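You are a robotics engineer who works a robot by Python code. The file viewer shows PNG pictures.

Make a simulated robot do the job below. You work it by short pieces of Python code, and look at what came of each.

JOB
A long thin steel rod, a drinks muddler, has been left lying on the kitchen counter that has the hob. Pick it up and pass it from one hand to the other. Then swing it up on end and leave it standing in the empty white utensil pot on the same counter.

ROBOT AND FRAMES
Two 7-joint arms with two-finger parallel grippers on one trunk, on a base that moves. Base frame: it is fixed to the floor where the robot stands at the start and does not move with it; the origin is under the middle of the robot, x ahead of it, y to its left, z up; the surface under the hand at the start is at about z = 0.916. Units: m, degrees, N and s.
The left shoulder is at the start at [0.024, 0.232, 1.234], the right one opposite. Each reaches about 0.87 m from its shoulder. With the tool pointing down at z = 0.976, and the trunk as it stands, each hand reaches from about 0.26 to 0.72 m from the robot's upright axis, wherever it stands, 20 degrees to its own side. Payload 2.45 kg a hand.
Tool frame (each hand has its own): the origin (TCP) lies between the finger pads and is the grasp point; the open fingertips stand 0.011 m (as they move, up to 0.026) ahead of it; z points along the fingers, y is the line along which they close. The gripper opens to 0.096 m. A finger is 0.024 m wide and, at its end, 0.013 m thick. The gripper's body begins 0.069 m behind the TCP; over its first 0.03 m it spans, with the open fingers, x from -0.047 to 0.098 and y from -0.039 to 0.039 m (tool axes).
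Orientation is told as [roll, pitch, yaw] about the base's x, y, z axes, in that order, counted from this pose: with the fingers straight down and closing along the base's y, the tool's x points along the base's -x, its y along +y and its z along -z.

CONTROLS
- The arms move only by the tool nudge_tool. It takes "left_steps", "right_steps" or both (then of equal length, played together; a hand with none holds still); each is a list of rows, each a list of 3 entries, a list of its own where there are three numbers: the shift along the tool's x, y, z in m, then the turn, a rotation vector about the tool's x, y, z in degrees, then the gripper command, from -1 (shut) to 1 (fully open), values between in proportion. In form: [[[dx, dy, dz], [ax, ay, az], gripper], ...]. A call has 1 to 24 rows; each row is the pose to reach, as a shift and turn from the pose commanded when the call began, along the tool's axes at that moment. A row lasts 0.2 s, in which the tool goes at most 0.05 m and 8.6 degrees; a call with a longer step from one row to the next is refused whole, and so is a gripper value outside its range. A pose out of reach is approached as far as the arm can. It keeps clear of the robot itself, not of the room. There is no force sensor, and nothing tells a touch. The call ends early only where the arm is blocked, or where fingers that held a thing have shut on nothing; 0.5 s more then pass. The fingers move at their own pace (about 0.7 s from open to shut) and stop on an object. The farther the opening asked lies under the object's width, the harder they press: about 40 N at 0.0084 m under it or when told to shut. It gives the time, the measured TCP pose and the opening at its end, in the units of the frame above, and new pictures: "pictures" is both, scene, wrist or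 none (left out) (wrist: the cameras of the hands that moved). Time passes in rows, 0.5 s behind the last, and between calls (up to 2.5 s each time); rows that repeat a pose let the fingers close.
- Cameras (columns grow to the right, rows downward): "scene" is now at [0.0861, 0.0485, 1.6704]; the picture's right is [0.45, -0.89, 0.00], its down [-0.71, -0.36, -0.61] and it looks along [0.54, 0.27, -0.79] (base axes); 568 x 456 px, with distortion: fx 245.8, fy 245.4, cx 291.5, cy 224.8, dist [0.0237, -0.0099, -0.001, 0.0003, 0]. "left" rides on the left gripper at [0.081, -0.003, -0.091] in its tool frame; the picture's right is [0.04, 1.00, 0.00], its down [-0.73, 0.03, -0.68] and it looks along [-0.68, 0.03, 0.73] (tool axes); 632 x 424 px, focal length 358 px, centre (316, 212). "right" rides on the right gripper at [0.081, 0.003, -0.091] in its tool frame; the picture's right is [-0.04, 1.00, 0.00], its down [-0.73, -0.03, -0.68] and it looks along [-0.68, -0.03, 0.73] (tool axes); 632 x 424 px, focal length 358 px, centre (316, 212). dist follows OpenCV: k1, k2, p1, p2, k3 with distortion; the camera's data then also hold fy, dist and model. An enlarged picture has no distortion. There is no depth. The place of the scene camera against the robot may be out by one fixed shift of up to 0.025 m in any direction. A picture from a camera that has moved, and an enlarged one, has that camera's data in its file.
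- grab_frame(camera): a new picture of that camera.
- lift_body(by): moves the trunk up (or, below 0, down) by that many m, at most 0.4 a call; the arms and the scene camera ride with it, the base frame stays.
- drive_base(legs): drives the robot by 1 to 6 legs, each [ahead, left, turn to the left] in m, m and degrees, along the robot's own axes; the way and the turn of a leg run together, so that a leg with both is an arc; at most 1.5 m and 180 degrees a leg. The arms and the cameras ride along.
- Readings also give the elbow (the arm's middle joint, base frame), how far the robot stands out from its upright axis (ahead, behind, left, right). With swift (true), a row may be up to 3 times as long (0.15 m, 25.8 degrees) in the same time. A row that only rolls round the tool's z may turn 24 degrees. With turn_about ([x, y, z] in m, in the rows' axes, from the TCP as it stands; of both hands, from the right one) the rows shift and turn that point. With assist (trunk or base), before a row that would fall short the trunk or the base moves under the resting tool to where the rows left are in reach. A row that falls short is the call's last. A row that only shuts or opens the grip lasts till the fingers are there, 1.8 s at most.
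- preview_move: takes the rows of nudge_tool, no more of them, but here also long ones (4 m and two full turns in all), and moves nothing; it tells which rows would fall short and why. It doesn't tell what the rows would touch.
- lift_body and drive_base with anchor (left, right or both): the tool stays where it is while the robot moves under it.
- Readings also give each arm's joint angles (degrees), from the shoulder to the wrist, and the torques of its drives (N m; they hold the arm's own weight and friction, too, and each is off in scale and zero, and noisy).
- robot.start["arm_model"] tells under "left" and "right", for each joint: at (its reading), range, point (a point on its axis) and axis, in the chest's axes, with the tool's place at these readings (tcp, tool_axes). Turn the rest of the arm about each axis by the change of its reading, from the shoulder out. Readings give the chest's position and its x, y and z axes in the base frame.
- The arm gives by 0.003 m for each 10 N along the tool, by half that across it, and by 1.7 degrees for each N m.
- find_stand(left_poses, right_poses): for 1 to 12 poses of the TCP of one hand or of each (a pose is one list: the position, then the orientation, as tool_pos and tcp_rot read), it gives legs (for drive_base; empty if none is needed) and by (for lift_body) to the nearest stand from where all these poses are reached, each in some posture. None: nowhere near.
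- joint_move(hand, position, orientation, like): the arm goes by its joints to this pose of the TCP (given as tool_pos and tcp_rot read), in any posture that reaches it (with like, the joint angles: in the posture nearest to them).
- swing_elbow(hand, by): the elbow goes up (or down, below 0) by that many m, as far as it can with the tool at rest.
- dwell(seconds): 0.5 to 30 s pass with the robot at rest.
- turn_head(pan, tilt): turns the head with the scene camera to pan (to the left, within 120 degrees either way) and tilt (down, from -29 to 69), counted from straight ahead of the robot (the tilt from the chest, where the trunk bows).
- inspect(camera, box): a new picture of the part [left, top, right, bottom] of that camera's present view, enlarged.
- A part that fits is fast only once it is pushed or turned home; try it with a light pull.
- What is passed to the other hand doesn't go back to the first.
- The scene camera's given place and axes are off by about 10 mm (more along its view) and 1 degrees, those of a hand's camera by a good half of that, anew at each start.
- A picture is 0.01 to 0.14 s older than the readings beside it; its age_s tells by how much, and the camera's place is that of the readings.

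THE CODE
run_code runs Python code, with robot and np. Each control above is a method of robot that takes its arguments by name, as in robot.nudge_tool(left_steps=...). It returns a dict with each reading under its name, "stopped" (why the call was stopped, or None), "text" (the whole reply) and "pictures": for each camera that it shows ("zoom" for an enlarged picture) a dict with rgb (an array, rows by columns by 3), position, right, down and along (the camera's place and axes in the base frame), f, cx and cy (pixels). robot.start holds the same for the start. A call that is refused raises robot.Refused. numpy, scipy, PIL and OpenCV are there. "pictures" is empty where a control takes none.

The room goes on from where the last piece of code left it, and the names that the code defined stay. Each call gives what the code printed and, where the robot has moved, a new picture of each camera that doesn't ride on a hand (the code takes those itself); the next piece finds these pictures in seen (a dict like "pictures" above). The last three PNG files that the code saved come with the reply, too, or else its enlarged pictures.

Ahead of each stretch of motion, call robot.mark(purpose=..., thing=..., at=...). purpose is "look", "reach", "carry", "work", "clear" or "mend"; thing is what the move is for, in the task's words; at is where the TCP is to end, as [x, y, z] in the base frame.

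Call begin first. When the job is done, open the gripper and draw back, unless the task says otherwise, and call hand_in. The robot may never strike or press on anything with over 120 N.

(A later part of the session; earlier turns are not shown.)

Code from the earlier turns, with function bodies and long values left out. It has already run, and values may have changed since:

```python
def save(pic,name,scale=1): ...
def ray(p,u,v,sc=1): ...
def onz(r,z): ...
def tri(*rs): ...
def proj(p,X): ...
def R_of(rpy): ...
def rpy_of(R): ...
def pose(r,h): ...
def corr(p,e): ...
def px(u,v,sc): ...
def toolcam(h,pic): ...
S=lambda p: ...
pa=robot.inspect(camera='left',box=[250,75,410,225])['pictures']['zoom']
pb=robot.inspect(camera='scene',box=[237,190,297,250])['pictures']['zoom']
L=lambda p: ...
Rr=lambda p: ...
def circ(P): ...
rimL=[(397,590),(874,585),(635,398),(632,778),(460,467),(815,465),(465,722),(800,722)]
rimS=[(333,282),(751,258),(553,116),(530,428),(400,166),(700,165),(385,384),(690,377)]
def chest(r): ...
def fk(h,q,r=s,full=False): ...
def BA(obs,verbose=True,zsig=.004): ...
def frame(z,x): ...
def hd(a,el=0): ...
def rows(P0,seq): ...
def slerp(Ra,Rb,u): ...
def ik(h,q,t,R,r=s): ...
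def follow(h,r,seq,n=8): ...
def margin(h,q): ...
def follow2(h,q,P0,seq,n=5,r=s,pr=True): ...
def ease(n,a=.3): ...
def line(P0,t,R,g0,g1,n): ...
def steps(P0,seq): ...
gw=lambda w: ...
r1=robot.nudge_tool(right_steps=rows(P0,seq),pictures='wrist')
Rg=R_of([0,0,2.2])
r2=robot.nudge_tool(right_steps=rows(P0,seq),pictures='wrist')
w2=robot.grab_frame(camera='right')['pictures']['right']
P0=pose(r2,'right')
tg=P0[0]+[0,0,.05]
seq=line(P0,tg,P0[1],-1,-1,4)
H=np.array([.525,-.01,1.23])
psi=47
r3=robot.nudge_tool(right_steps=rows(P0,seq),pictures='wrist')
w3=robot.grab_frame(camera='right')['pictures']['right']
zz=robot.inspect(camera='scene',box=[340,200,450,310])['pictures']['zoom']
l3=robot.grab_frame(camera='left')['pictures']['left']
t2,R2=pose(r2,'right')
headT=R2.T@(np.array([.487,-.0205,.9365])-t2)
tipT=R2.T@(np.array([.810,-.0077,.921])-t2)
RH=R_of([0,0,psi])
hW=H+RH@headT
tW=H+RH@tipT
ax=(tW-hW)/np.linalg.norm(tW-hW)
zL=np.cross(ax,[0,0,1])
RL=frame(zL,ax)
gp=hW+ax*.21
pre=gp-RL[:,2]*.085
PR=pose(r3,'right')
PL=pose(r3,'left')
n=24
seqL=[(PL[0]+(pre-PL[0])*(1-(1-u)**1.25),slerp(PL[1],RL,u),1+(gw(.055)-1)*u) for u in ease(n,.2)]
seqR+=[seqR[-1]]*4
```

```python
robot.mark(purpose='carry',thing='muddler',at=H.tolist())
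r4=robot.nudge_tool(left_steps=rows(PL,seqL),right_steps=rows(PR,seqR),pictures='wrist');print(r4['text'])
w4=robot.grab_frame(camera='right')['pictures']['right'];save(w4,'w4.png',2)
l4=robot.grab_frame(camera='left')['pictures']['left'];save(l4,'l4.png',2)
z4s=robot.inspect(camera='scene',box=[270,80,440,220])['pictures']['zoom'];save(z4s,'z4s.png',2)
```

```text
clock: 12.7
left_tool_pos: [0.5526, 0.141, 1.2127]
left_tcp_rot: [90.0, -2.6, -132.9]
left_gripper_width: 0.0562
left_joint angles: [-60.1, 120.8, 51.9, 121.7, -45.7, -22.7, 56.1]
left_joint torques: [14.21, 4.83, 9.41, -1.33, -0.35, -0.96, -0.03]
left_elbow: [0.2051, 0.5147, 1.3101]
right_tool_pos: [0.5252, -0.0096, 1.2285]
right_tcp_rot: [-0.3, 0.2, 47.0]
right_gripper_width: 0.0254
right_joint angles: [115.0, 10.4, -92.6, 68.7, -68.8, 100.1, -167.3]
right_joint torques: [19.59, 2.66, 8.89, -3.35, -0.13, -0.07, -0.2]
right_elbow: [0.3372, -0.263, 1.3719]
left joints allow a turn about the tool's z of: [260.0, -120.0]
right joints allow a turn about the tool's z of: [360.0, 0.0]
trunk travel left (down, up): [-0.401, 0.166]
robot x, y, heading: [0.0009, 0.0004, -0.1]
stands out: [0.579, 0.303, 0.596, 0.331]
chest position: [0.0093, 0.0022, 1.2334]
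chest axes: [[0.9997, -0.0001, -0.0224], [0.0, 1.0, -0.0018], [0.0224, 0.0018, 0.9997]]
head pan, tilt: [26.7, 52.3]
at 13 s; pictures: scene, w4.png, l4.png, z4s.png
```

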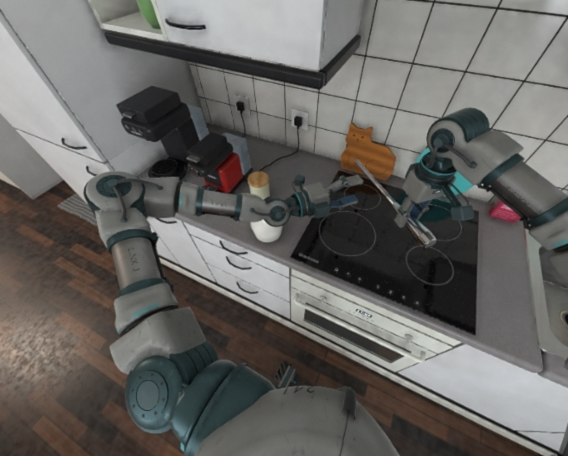

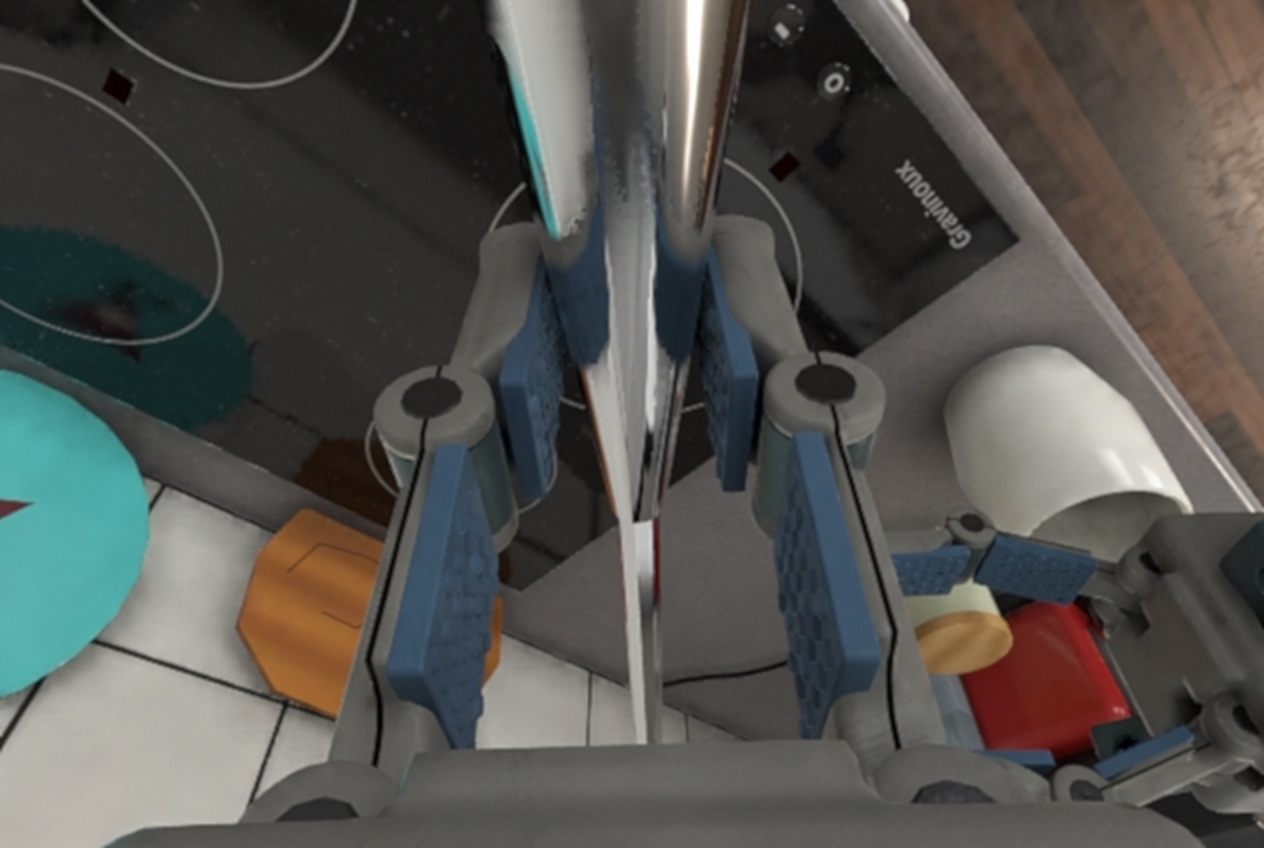

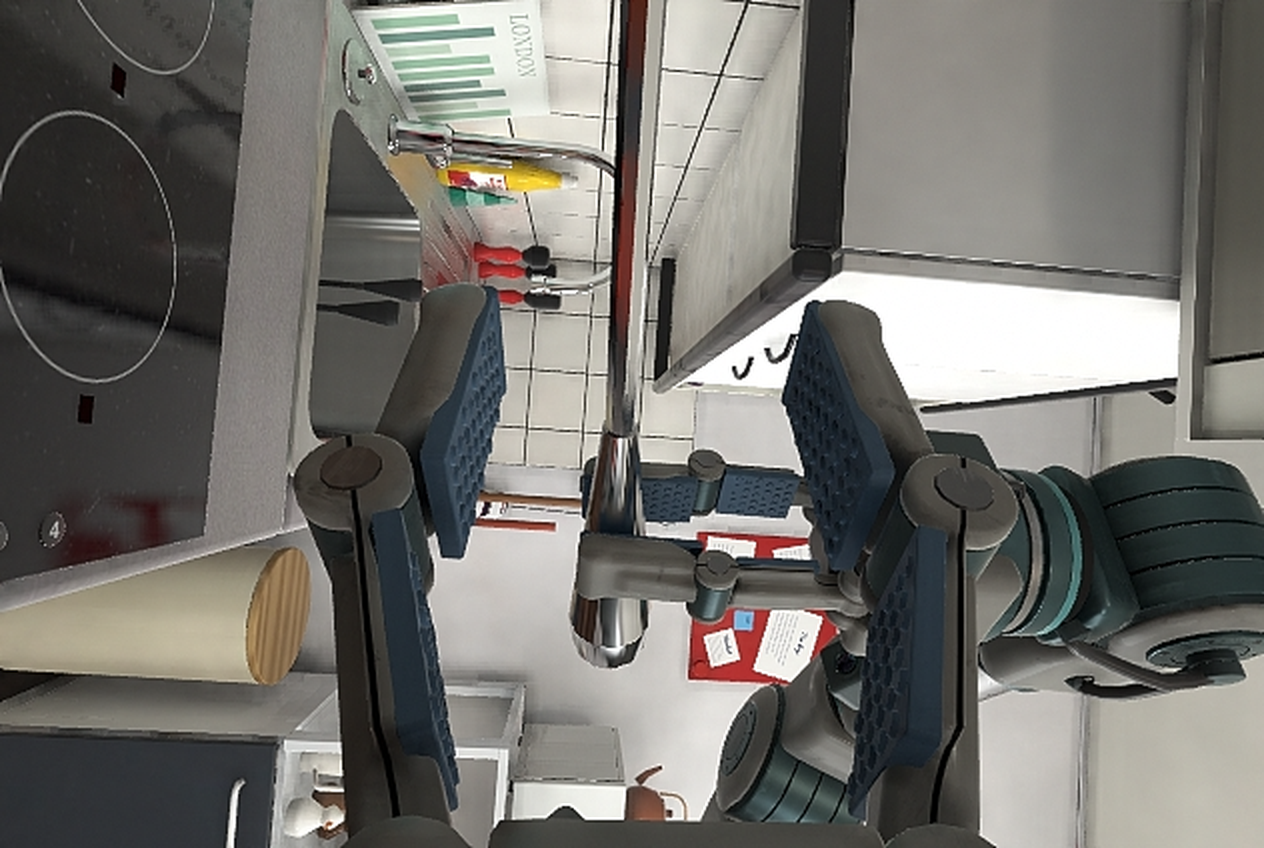

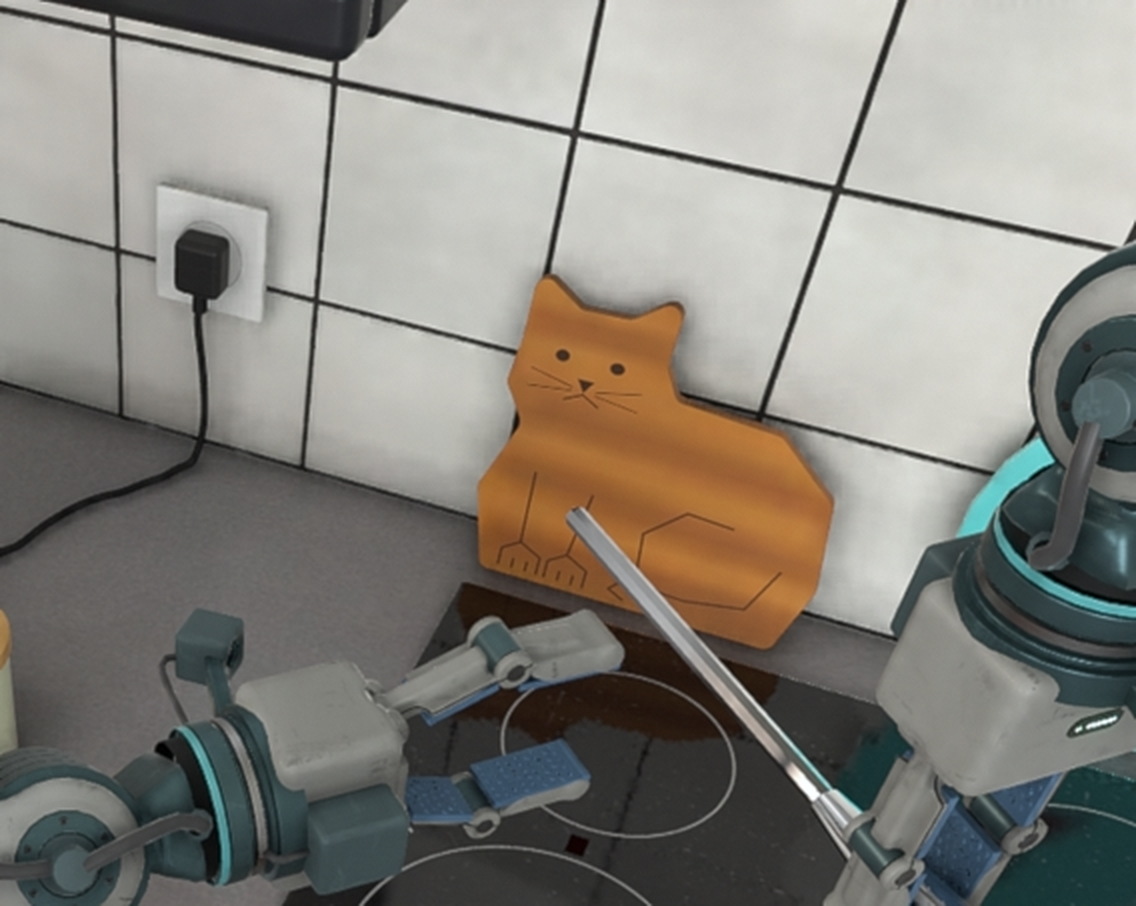

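```python
def plane_of(p,uv,sc=2):
    rs=[ray(p,u,v,sc) for u,v in uv];D=np.array([d for o,d in rs]);n=np.linalg.svd(D)[2][-1];return rs[0][0],n
def meet(A,B):
    d=np.cross(A[1],B[1]);d/=np.linalg.norm(d)
    x=np.linalg.solve(np.array([A[1],B[1],d]),[A[1]@A[0],B[1]@B[0],d@A[0]]);return x,d
def on_line(Ln,r):
    (a,d),(o,e)=Ln,r;k=np.linalg.lstsq(np.stack([d,-e],1),o-a,rcond=None)[0];return a+k[0]*d,round(float(np.linalg.norm(a+k[0]*d-o-k[1]*e)),4)
A=plane_of(L(l4),[(642.5,2),(622,432),(609.5,620)]);B=plane_of(Rr(w4),[(613,2),(639,520),(648,742)]);C=plane_of(S(z4s),[(577,514),(825,800)])
tl,Rl=pose(r4,'left')
for Ln in (meet(A,B),meet(A,C)):
    print('dir tool',Rl.T@Ln[1])
    for nm,r in (('neckL',ray(L(l4),622,437,2)),('neckR',ray(Rr(w4),639,508,2)),('neckS',ray(S(z4s),825,800,2)),('tipS',ray(S(z4s),577,516,2))):
        x,e=on_line(Ln,r);print(nm,x,e,'tool',Rl.T@(x-tl))
tr,Rr_=pose(r4,'right');print('pred',Rl.T@(tr+Rr_@headT-tl),Rl.T@(tr+Rr_@tipT-tl))
z4h=robot.inspect(camera='scene',box=[340,150,460,260])['pictures']['zoom'];save(z4h,'z4h.png',2)
z4l=robot.inspect(camera='left',box=[240,190,380,350])['pictures']['zoom'];save(z4l,'z4l.png',2)
z4r=robot.inspect(camera='right',box=[440,100,620,290])['pictures']['zoom'];save(z4r,'z4r.png',2)
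```

```text
dir tool [-1.     -0.003  -0.0042]
neckL [0.5569 0.0256 1.2136] 0.0006 tool [-0.0815 -0.0028  0.0817]
neckR [0.5586 0.0274 1.2135] 0.0003 tool [-0.079  -0.0028  0.0817]
neckS [0.5592 0.0281 1.2134] 0.0011 tool [-0.0782 -0.0028  0.0817]
tipS [0.6919 0.1696 1.2052] 0.0017 tool [ 0.116  -0.0022  0.0825]
dir tool [-1.    -0.003 -0.004]
neckL [0.5568 0.0275 1.2135] 0.0006 tool [-0.0802 -0.0028  0.0803]
neckR [0.5576 0.0284 1.2134] 0.0011 tool [-0.079  -0.0028  0.0803]
neckS [0.5579 0.0287 1.2134] 0.0 tool [-0.0786 -0.0028  0.0803]
tipS [0.6903 0.17   1.2052] 0.0006 tool [ 0.1152 -0.0023  0.0811]
pred [-0.2089 -0.0029  0.0832] [ 0.1147 -0.0043  0.0847]
at 13 s; pictures: z4h.png, z4l.png, z4r.png
```

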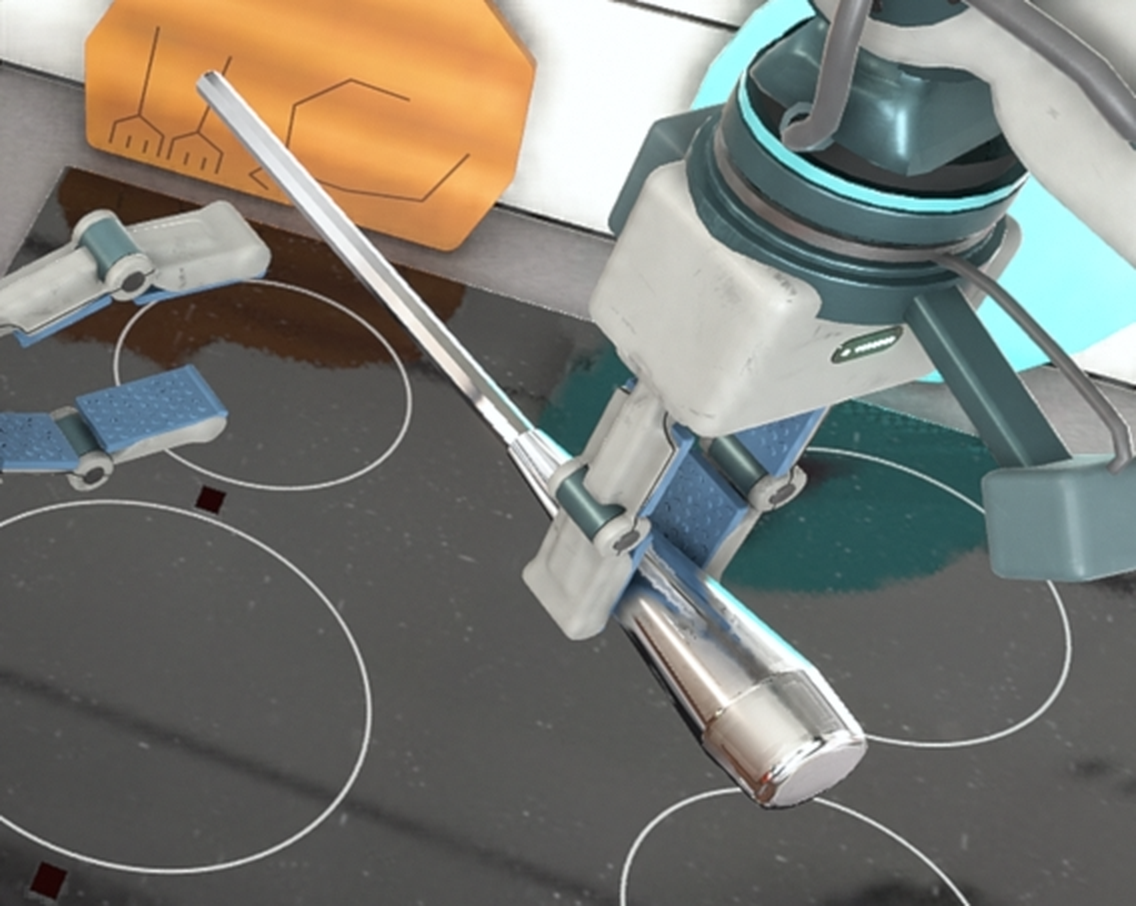

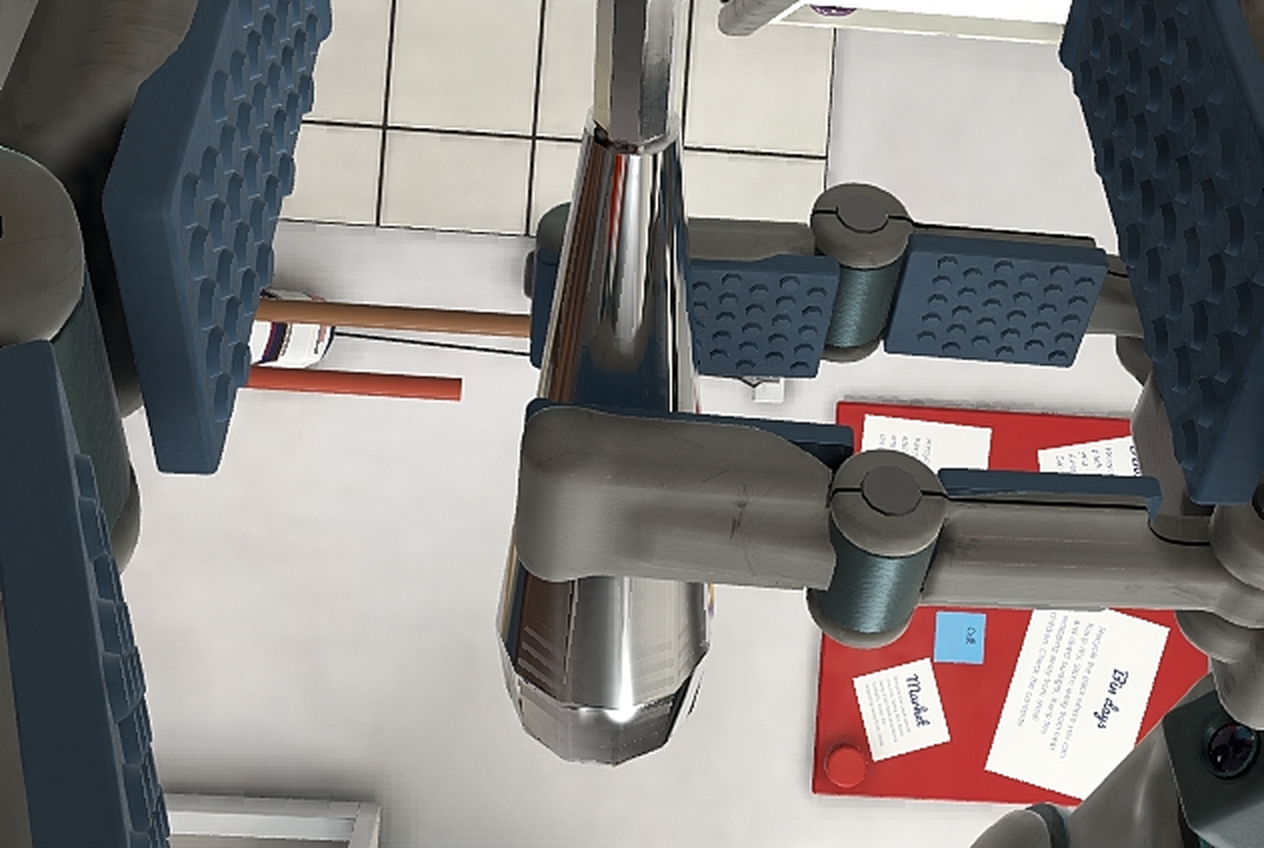

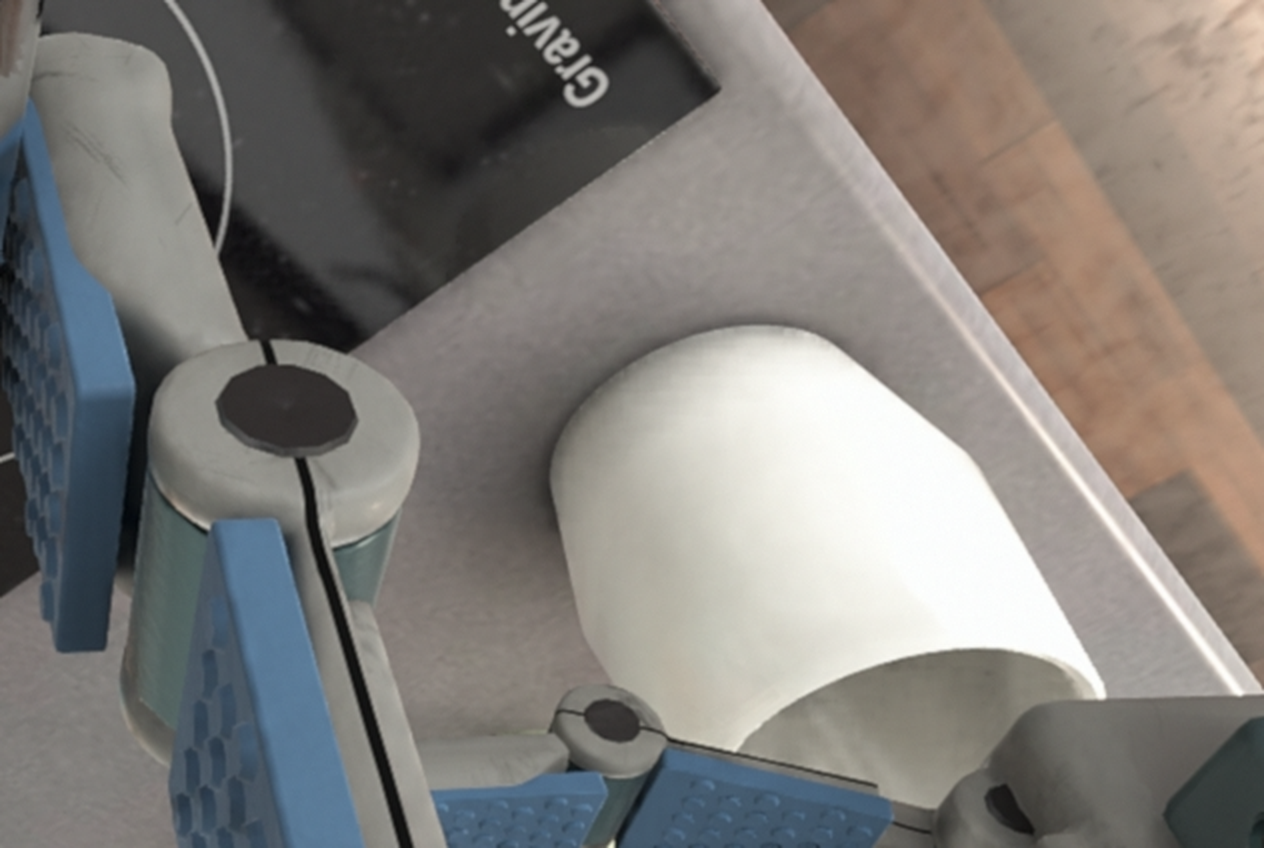

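```python
Ln=meet(A,B);x,e=on_line(Ln,ray(S(z4h),820,770,2));print('head end',x,e,Rl.T@(x-tl));headW=x
tipW=on_line(Ln,ray(S(z4s),577,516,2))[0]
PL=pose(r4,'left');tg=PL[0]+PL[1]@np.array([0,-.0025,.078])
seq=line(PL,tg,PL[1],gw(.055),gw(.04),6)+[(tg,PL[1],-1)]
pv=robot.preview_move(left_steps=rows(PL,seq))['text'];print(pv)
if 'every row' in pv:
    robot.mark(purpose='reach',thing='muddler',at=tg.tolist())
    r5=robot.nudge_tool(left_steps=rows(PL,seq),pictures='wrist');print(r5['text'])
    w5=robot.grab_frame(camera='right')['pictures']['right'];save(w5,'w5.png',2)
    l5=robot.grab_frame(camera='left')['pictures']['left'];save(l5,'l5.png',2)
    z5s=robot.inspect(camera='scene',box=[310,140,460,260])['pictures']['zoom'];save(z5s,'z5s.png',2)
```

```text
head end [ 0.47   -0.0671  1.219 ] 0.001 [-0.2087 -0.0032  0.0812]
every row is in reach
clock: 15.0
left_tool_pos: [0.6086, 0.0864, 1.2109]
left_tcp_rot: [90.1, -2.5, -133.3]
left_gripper_width: 0.0092
left_joint angles: [-60.5, 136.9, 49.0, 109.9, -48.3, -28.6, 67.3]
left_joint torques: [18.4, 2.76, 8.55, -1.93, -0.18, -1.19, -0.02]
left_elbow: [0.265, 0.4507, 1.3448]
right_tool_pos: [0.5252, -0.0094, 1.2285]
right_tcp_rot: [-0.3, 0.3, 47.0]
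right_gripper_width: 0.0254
right_joint angles: [115.1, 10.3, -92.6, 68.7, -68.8, 100.2, -167.3]
right_joint torques: [18.94, 2.6, 9.12, -3.28, -0.14, -0.04, -0.2]
right_elbow: [0.3412, -0.2671, 1.3724]
left joints allow a turn about the tool's z of: [250.0, -110.0]
trunk travel left (down, up): [-0.401, 0.166]
robot x, y, heading: [0.0009, 0.0004, -0.1]
stands out: [0.636, 0.303, 0.533, 0.331]
chest position: [0.0098, 0.0018, 1.2334]
chest axes: [[0.9997, -0.0001, -0.0228], [0.0, 1.0, -0.0014], [0.0228, 0.0014, 0.9997]]
head pan, tilt: [26.7, 52.3]
at 15 s; pictures: scene, w5.png, l5.png, z5s.png
```

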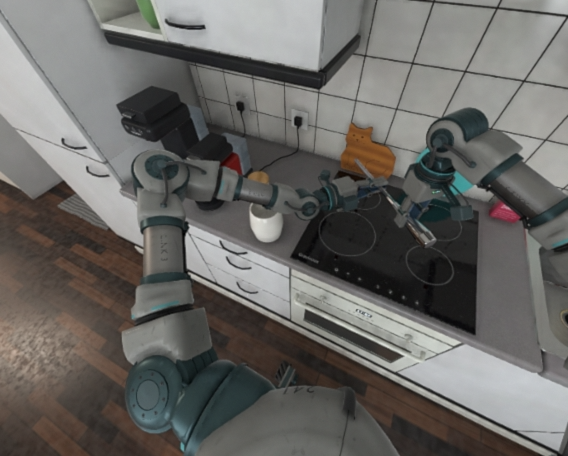

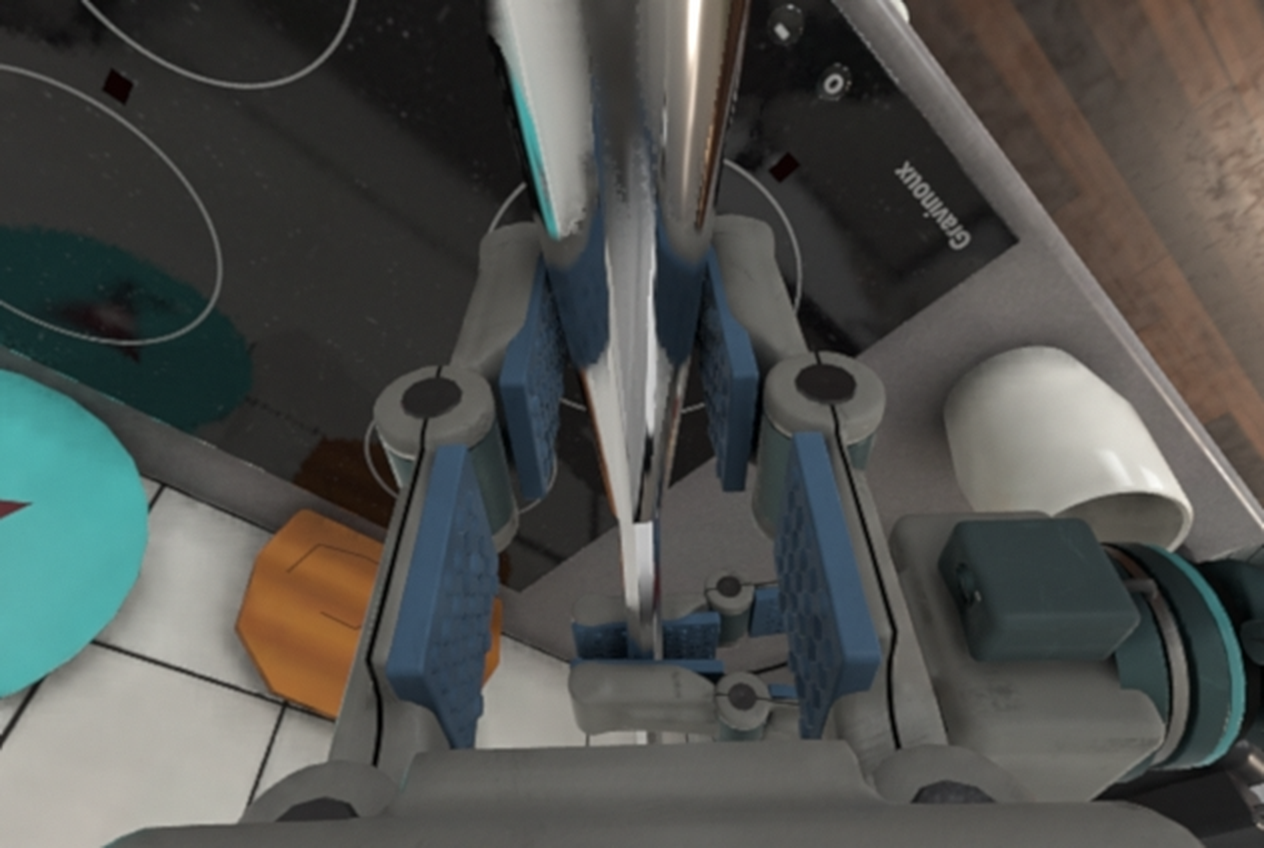

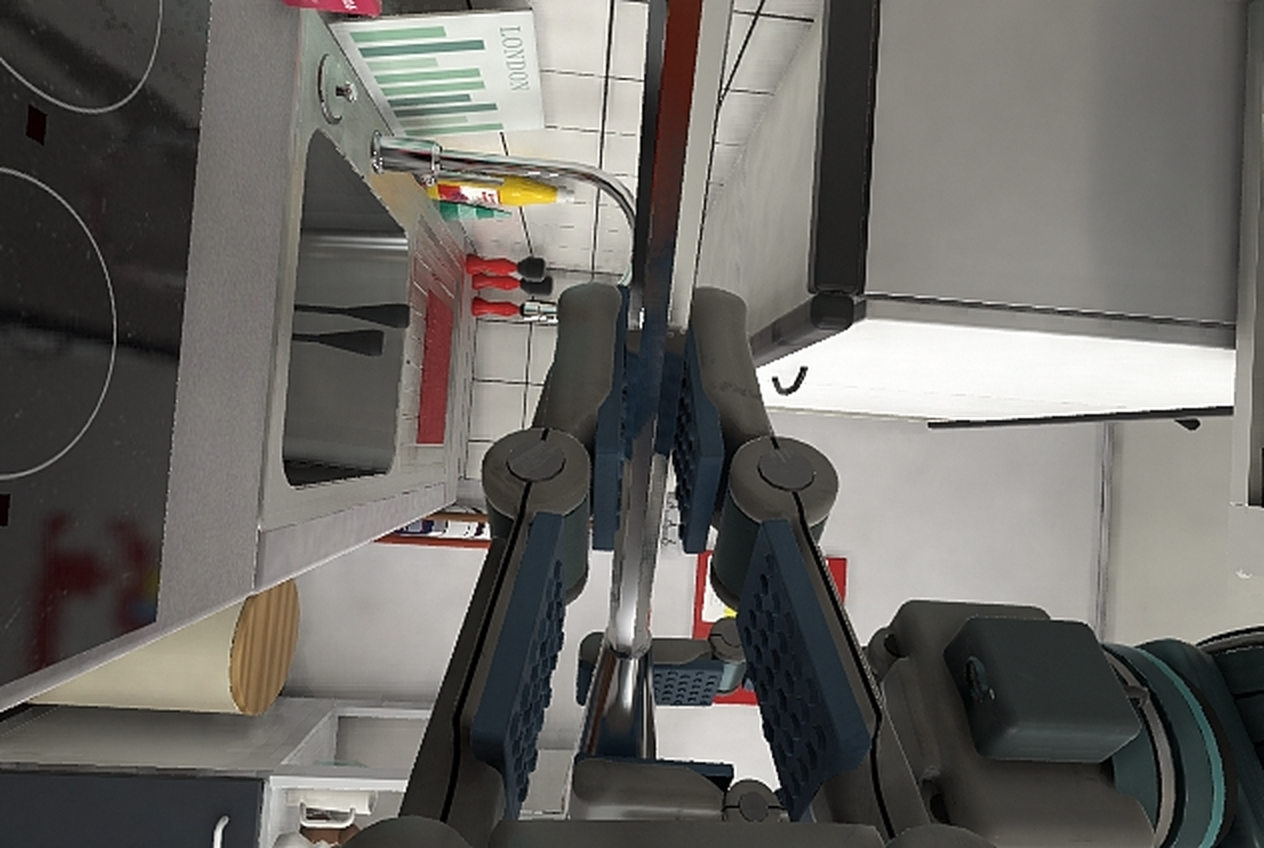

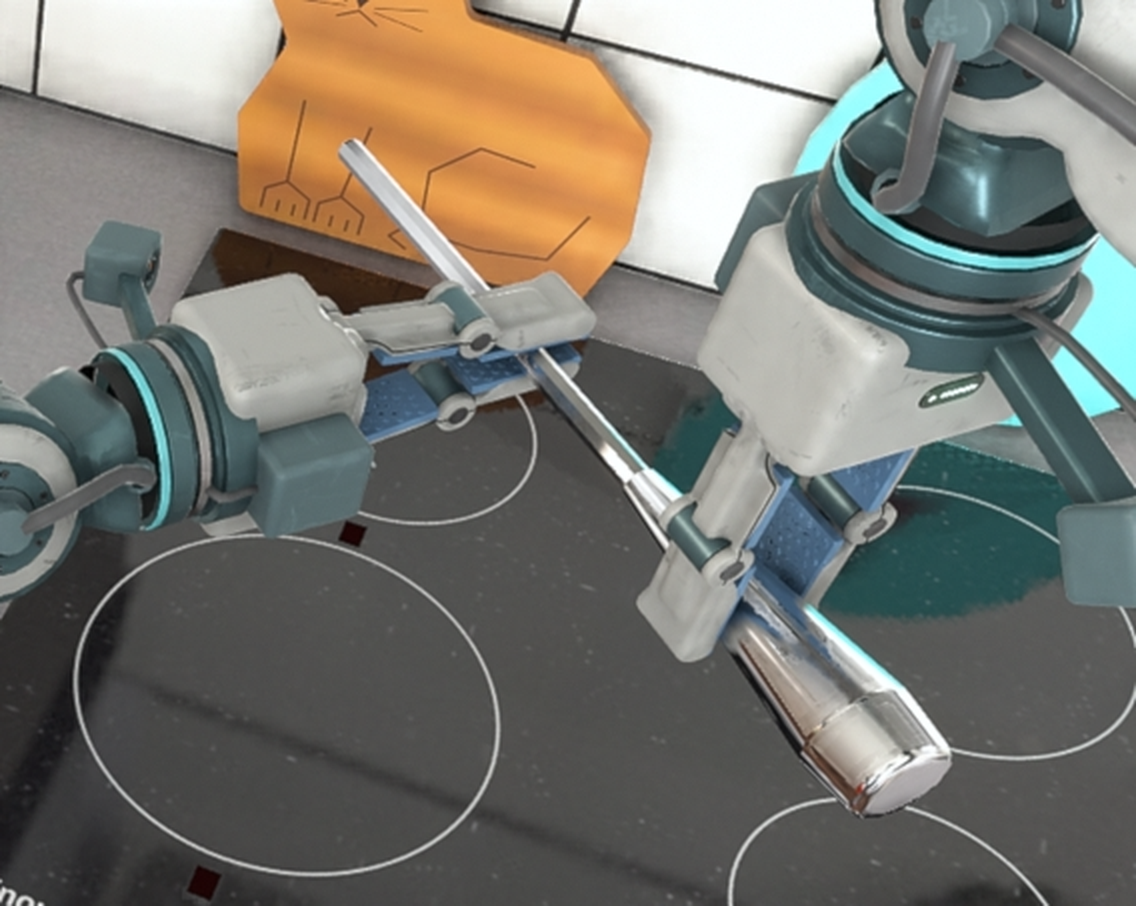

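```python
def bez(pts,u):
    P=np.array(pts,float)
    while len(P)>1: P=P[:-1]*(1-u)+P[1:]*u
    return P[0]
PR=pose(r5,'right');end=np.array([.47,-.15,1.30]);Re=R_of([0,0,28])
cp=[PR[0],PR[0]+[-.005,-.005,.075],PR[0]+[-.02,-.03,.08],end]
seq=[(PR[0],PR[1],gw(.08))]+[(bez(cp,u),slerp(PR[1],Re,u**1.5),gw(.08+.016*u)) for u in ease(8)]
for q in seq: print(PR[1].T@(q[0]-PR[0]))
print(steps(PR,seq))
pv=robot.preview_move(right_steps=rows(PR,seq))['text'];print(pv)
if 'every row' in pv:
    robot.mark(purpose='clear',thing='muddler',at=end.tolist())
    r6=robot.nudge_tool(right_steps=rows(PR,seq));print(r6['text'])
    w6=robot.grab_frame(camera='right')['pictures']['right'];save(w6,'w6.png',2)
    l6=robot.grab_frame(camera='left')['pictures']['left'];save(l6,'l6.png',2)
    z6s=robot.inspect(camera='scene',box=[310,140,460,260])['pictures']['zoom'];save(z6s,'z6s.png',2)
```

```text
[0. 0. 0.]
[ 0.0013 -0.0001 -0.0109]
[ 0.0065 -0.0009 -0.0342]
[ 0.0171 -0.0037 -0.0544]
[ 0.0339 -0.0094 -0.0669]
[ 0.0582 -0.0189 -0.0729]
[ 0.0912 -0.033  -0.0738]
[ 0.1256 -0.0487 -0.0718]
[ 0.1408 -0.0559 -0.0705]
(np.float64(0.03791641335798254), np.float64(3.899451743321438))
every row is in reach
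clock: 18.6
left_tool_pos: [0.609, 0.0868, 1.2094]
left_tcp_rot: [90.1, -2.5, -133.4]
left_gripper_width: 0.0092
left_joint angles: [-60.6, 136.8, 49.1, 109.8, -48.6, -28.5, 67.5]
left_joint torques: [18.3, 2.25, 9.22, -2.18, -0.23, -1.28, 0.06]
left_elbow: [0.2681, 0.4522, 1.3437]
right_tool_pos: [0.4682, -0.1502, 1.2991]
right_tcp_rot: [0.1, -0.1, 28.0]
right_gripper_width: 0.0959
right_joint angles: [123.4, 32.4, -90.5, 86.5, -63.0, 107.4, -149.7]
right_joint torques: [16.39, -0.44, 8.62, -3.27, -0.05, -0.1, -0.23]
right_elbow: [0.2806, -0.3888, 1.3997]
right joints allow a turn about the tool's z of: [350.0, -20.0]
trunk travel left (down, up): [-0.401, 0.166]
robot x, y, heading: [0.0009, 0.0004, -0.1]
stands out: [0.636, 0.303, 0.532, 0.458]
chest position: [0.0091, 0.0009, 1.2339]
chest axes: [[0.9997, 0.0, -0.0225], [0.0, 1.0, -0.0005], [0.0225, 0.0005, 0.9997]]
head pan, tilt: [26.7, 52.3]
at 19 s; pictures: scene, w6.png, l6.png, z6s.png
```

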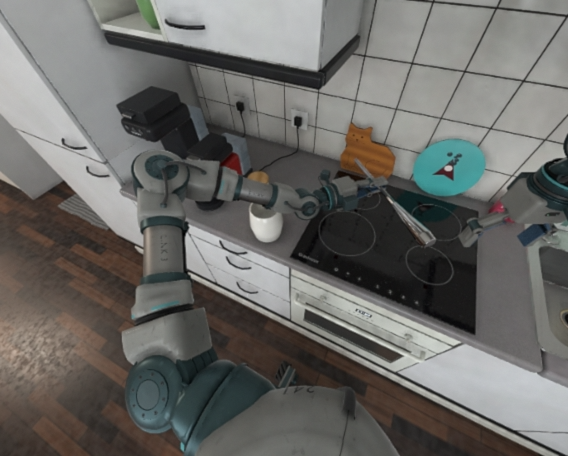

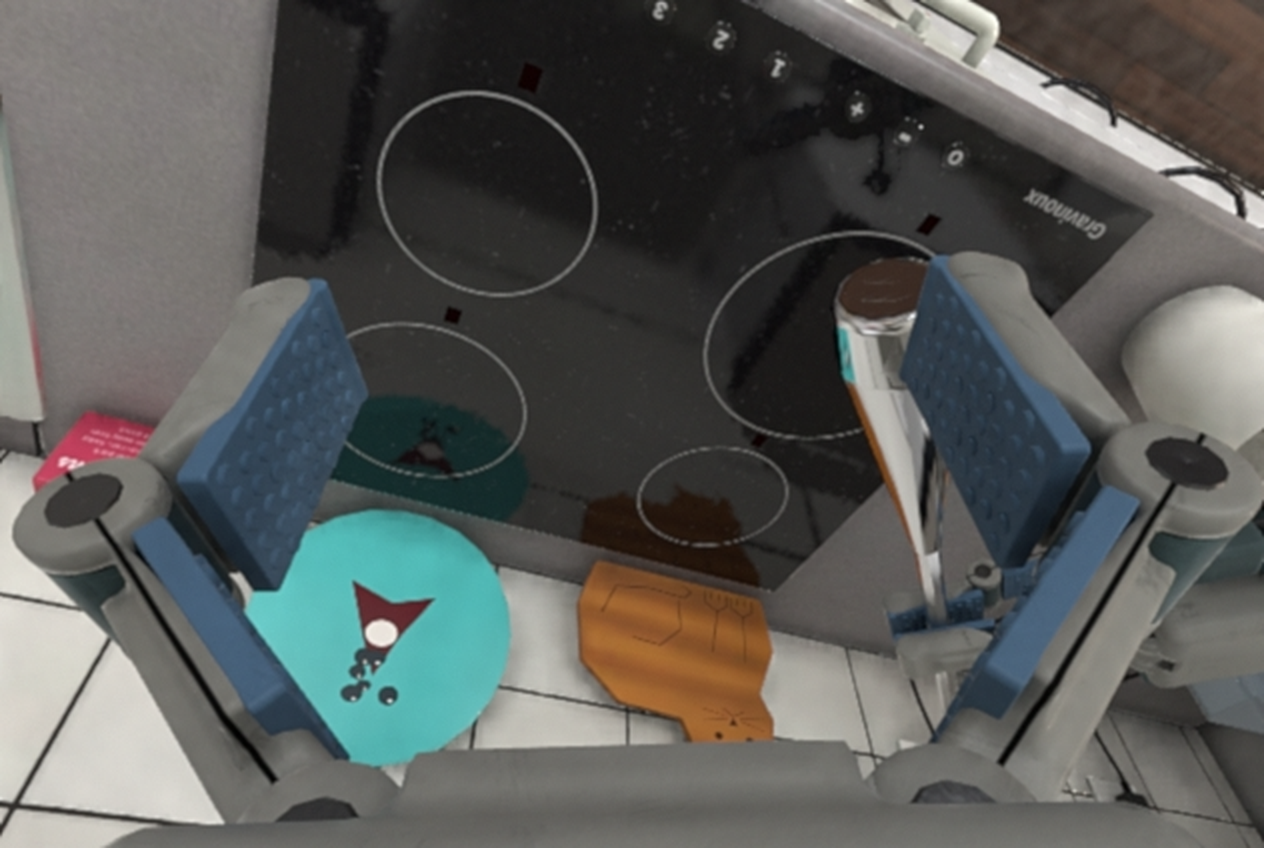

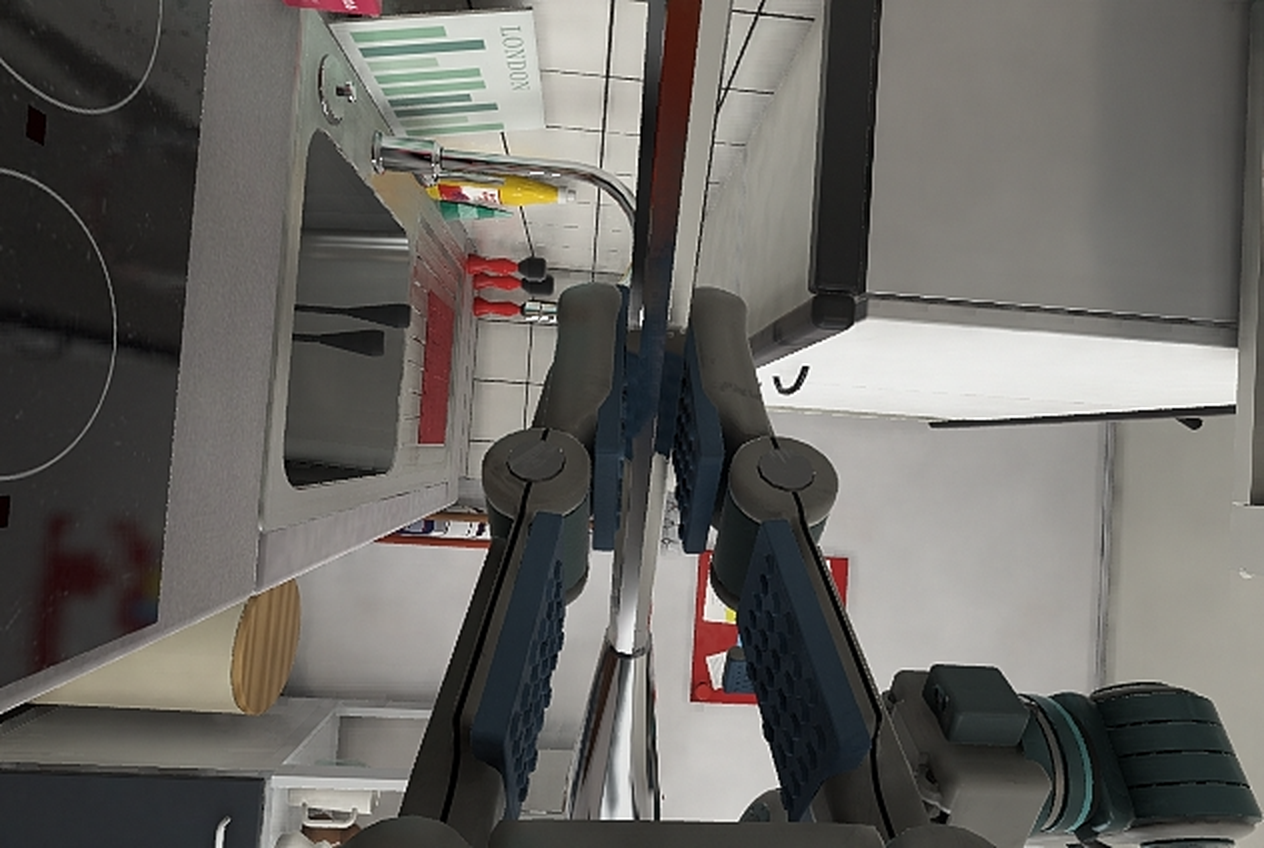

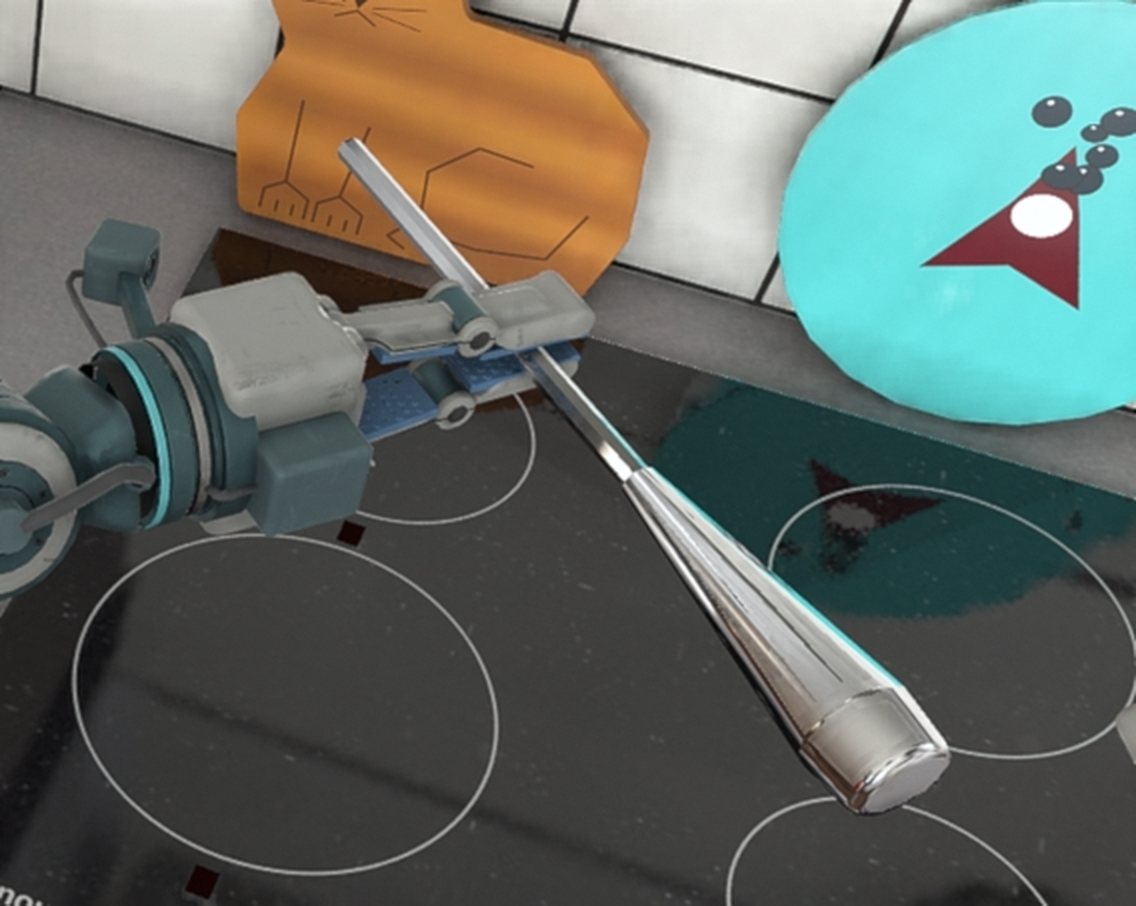

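```python
rimR=[(745,738),(790,706),(850,676),(910,657),(980,648),(1040,654),(1080,675)]
for z in (1.04,1.045,1.05,1.055):
    print(z,circ(np.array([onz(ray(L(pa),u,v,2),z) for u,v in rimL])),circ(np.array([onz(ray(S(pb),u,v,2),z) for u,v in rimS])),circ(np.array([onz(ray(Rr(z4r),u,v,2),z) for u,v in rimR])))
t5,R5=pose(r5,'left');headL=R5.T@(headW-t5);tipL=R5.T@(tipW-t5);print(headL,tipL)
headL=np.array([-.2087,-.0004,.003]);tipL=np.array([.116,0,.004])
pot=np.array([.5165,.3970,0]);RP=frame(hd(-20),[0,0,1])
hov=pot+[0,0,1.047+.04]-RP@headL;print(hov)
PL=pose(r6,'left');n=20
cp=[PL[0],PL[0]+[-.02,.06,.055],hov+[.025,-.09,.012],hov]
seq=[(bez(cp,u),slerp(PL[1],RP,1-(1-u)**1.2),-1) for u in ease(n,.25)]
print(steps(PL,seq))
for t,R,g in seq: print(t,'head',t+R@headL,'tip',t+R@tipL)
rest=[(hov-[0,0,.08],RP,-1),(hov-[0,0,.17],RP,-1),(hov-[0,0,.15]-RP[:,2]*.11,RP,-1)]
print(robot.preview_move(left_steps=rows(PL,seq+rest))['text'])
_=follow2('left',r6['left_joint angles'],PL,seq[1::2]+rest,n=2)
```

```text
1.04 (array([0.5217, 0.3979]), np.float64(0.047), np.float64(0.0003)) (array([0.5215, 0.3993]), np.float64(0.0469), np.float64(0.0002)) (array([0.5212, 0.4066]), np.float64(0.0503), np.float64(0.0003))
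1.045 (array([0.5178, 0.3975]), np.float64(0.0463), np.float64(0.0003)) (array([0.5179, 0.3966]), np.float64(0.0465), np.float64(0.0002)) (array([0.5204, 0.3982]), np.float64(0.0494), np.float64(0.0003))
1.05 (array([0.514, 0.397]), np.float64(0.0455), np.float64(0.0003)) (array([0.5143, 0.3939]), np.float64(0.0462), np.float64(0.0002)) (array([0.5195, 0.3898]), np.float64(0.0485), np.float64(0.0002))
1.055 (array([0.5101, 0.3966]), np.float64(0.0448), np.float64(0.0003)) (array([0.5107, 0.3912]), np.float64(0.0458), np.float64(0.0002)) (array([0.5186, 0.3814]), np.float64(0.0476), np.float64(0.0002))
[-0.2069 -0.001   0.0044] [ 0.1178 -0.0005  0.0035]
[0.5135 0.3977 1.2957]
(np.float64(0.023422495478937183), np.float64(6.602987898781155))
[0.6084 0.0886 1.211 ] head [ 0.4678 -0.0656  1.2159] tip [0.6907 0.1704 1.208 ]
[0.6066 0.0939 1.2155] head [ 0.4677 -0.0617  1.2094] tip [0.688  0.1766 1.2186]
[0.6036 0.1031 1.2224] head [ 0.4678 -0.0537  1.1992] tip [0.6833 0.1866 1.2349]
[0.5994 0.1161 1.2309] head [ 0.4686 -0.0404  1.1867] tip [0.6764 0.1995 1.255 ]
[0.5943 0.1321 1.2399] head [ 0.4702 -0.0219  1.1732] tip [0.6677 0.2142 1.2764]
[0.5886 0.1498 1.2486] head [0.4725 0.0006 1.1601] tip [0.6577 0.2294 1.2972]
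[0.5826 0.1688 1.2568] head [0.4754 0.0265 1.148 ] tip [0.6468 0.2447 1.3166]
[0.5763 0.1888 1.2644] head [0.4788 0.0554 1.1369] tip [0.6352 0.26   1.3346]
[0.5698 0.2097 1.2714] head [0.4826 0.0867 1.127 ] tip [0.6231 0.2752 1.351 ]
[0.5631 0.2311 1.2777] head [0.4867 0.12   1.1183] tip [0.6105 0.2901 1.3657]
[0.5564 0.2528 1.2833] head [0.491  0.1548 1.111 ] tip [0.5978 0.3048 1.3784]
[0.5497 0.2747 1.288 ] head [0.4954 0.1906 1.1049] tip [0.5851 0.319  1.3893]
[0.5431 0.2964 1.2919] head [0.4997 0.2268 1.0999] tip [0.5725 0.3328 1.3981]
[0.5367 0.3177 1.2948] head [0.504  0.2628 1.0961] tip [0.5602 0.3461 1.4049]
[0.5306 0.3385 1.2968] head [0.5079 0.2982 1.0932] tip [0.5485 0.3588 1.4096]
[0.5248 0.358  1.2976] head [0.5115 0.3317 1.091 ] tip [0.5376 0.3708 1.4123]
[0.52   0.3748 1.2975] head [0.5143 0.3603 1.0894] tip [0.5286 0.3811 1.4131]
[0.5164 0.3874 1.2968] head [0.516  0.3812 1.0882] tip [0.5221 0.3891 1.4127]
[0.5143 0.3951 1.296 ] head [0.5166 0.3934 1.0873] tip [0.5184 0.3943 1.412 ]
[0.5135 0.3977 1.2957] head [0.5165 0.397  1.087 ] tip [0.5173 0.3963 1.4117]
every row is in reach
    [-59. 137.  47. 110. -49. -28.  65.] 0.0 elbow [0.26 0.45 1.35]
    [-50. 136.  40. 113. -45. -28.  56.] 0.0 elbow [0.24 0.45 1.38]
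    [-40. 136.  31. 116. -43. -28.  46.] 0.0 elbow [0.21 0.46 1.41]
    [-30. 135.  22. 119. -44. -27.  37.] 0.0 elbow [0.18 0.47 1.43]
    [-21. 133.  13. 121. -47. -27.  29.] 0.0 elbow [0.14 0.48 1.45]
    [-13. 132.   4. 122. -52. -26.  22.] 0.0 elbow [0.11 0.49 1.45]
    [ -5. 130.  -5. 122. -58. -26.  17.] 0.0 elbow [0.08 0.5  1.45]
    [  1. 129. -13. 122. -65. -27.  13.] 0.0 elbow [0.06 0.5  1.44]
    [  4. 128. -19. 121. -71. -29.  11.] 0.0 elbow [0.04 0.51 1.44]
    [  6. 127. -21. 120. -74. -29.  11.] 0.0 elbow [0.04 0.51 1.44]
    [ -3. 121. -22. 121. -72. -36.  -1.] 0.0 elbow [0.07 0.53 1.4 ]
    [-18. 109. -15. 118. -76. -40. -10.] 0.0 elbow [0.09 0.56 1.32]
    [ -2. 127. -49. 128. -85. -61.   2.] 0.0 elbow [0.05 0.52 1.42]
at 19 s; pictures: scene
```

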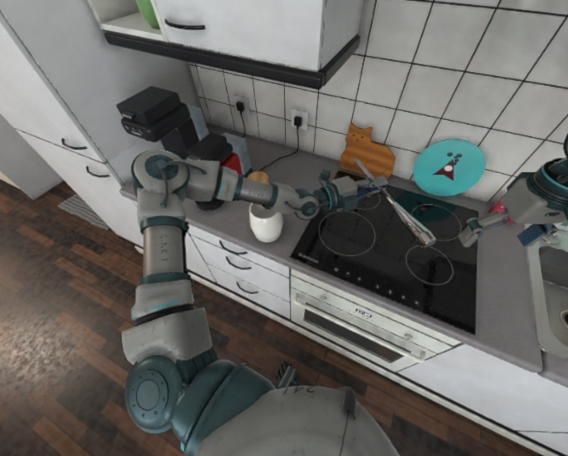

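```python
pot=np.array([.518,.397,0]);hov=pot+[0,0,1.045+.04]-RP@headL
cp=[PL[0],PL[0]+[-.02,.06,.055],hov+[.025,-.09,.012],hov]
seq=[(bez(cp,u),slerp(PL[1],RP,1-(1-u)**1.2),-1) for u in ease(20,.25)]
robot.mark(purpose='carry',thing='muddler',at=(hov-[0,0,.165]).tolist())
r7=robot.nudge_tool(left_steps=rows(PL,seq));print(r7['text'])
w7=robot.grab_frame(camera='right')['pictures']['right'];save(w7,'w7.png',2)
l7=robot.grab_frame(camera='left')['pictures']['left'];save(l7,'l7.png',2)
z7s=robot.inspect(camera='scene',box=[170,60,350,250])['pictures']['zoom'];save(z7s,'z7s.png',2)
```

```text
clock: 23.0
left_tool_pos: [0.5144, 0.3969, 1.2957]
left_tcp_rot: [124.5, 89.8, -75.2]
left_gripper_width: 0.0092
left_joint angles: [7.4, 126.4, -20.9, 121.1, -71.8, -28.0, 8.2]
left_joint torques: [8.17, 12.78, 7.65, -4.34, 0.17, -1.41, -0.01]
left_elbow: [0.0297, 0.5154, 1.431]
right_tool_pos: [0.4683, -0.1504, 1.2985]
right_tcp_rot: [0.1, -0.1, 28.0]
right_gripper_width: 0.0959
right_joint angles: [124.1, 32.4, -91.7, 86.3, -62.5, 106.8, -150.3]
right_joint torques: [16.06, -0.31, 8.05, -3.5, -0.1, 0.0, -0.27]
right_elbow: [0.283, -0.3921, 1.402]
left joints allow a turn about the tool's z of: [190.0, -310.0]
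trunk travel left (down, up): [-0.401, 0.166]
robot x, y, heading: [0.0009, 0.0004, -0.1]
stands out: [0.543, 0.303, 0.593, 0.458]
chest position: [0.0084, 0.0026, 1.2327]
chest axes: [[0.9998, 0.0, -0.0214], [0.0, 1.0, -0.0016], [0.0214, 0.0016, 0.9998]]
head pan, tilt: [26.7, 52.3]
at 23 s; pictures: scene, w7.png, l7.png, z7s.png
```

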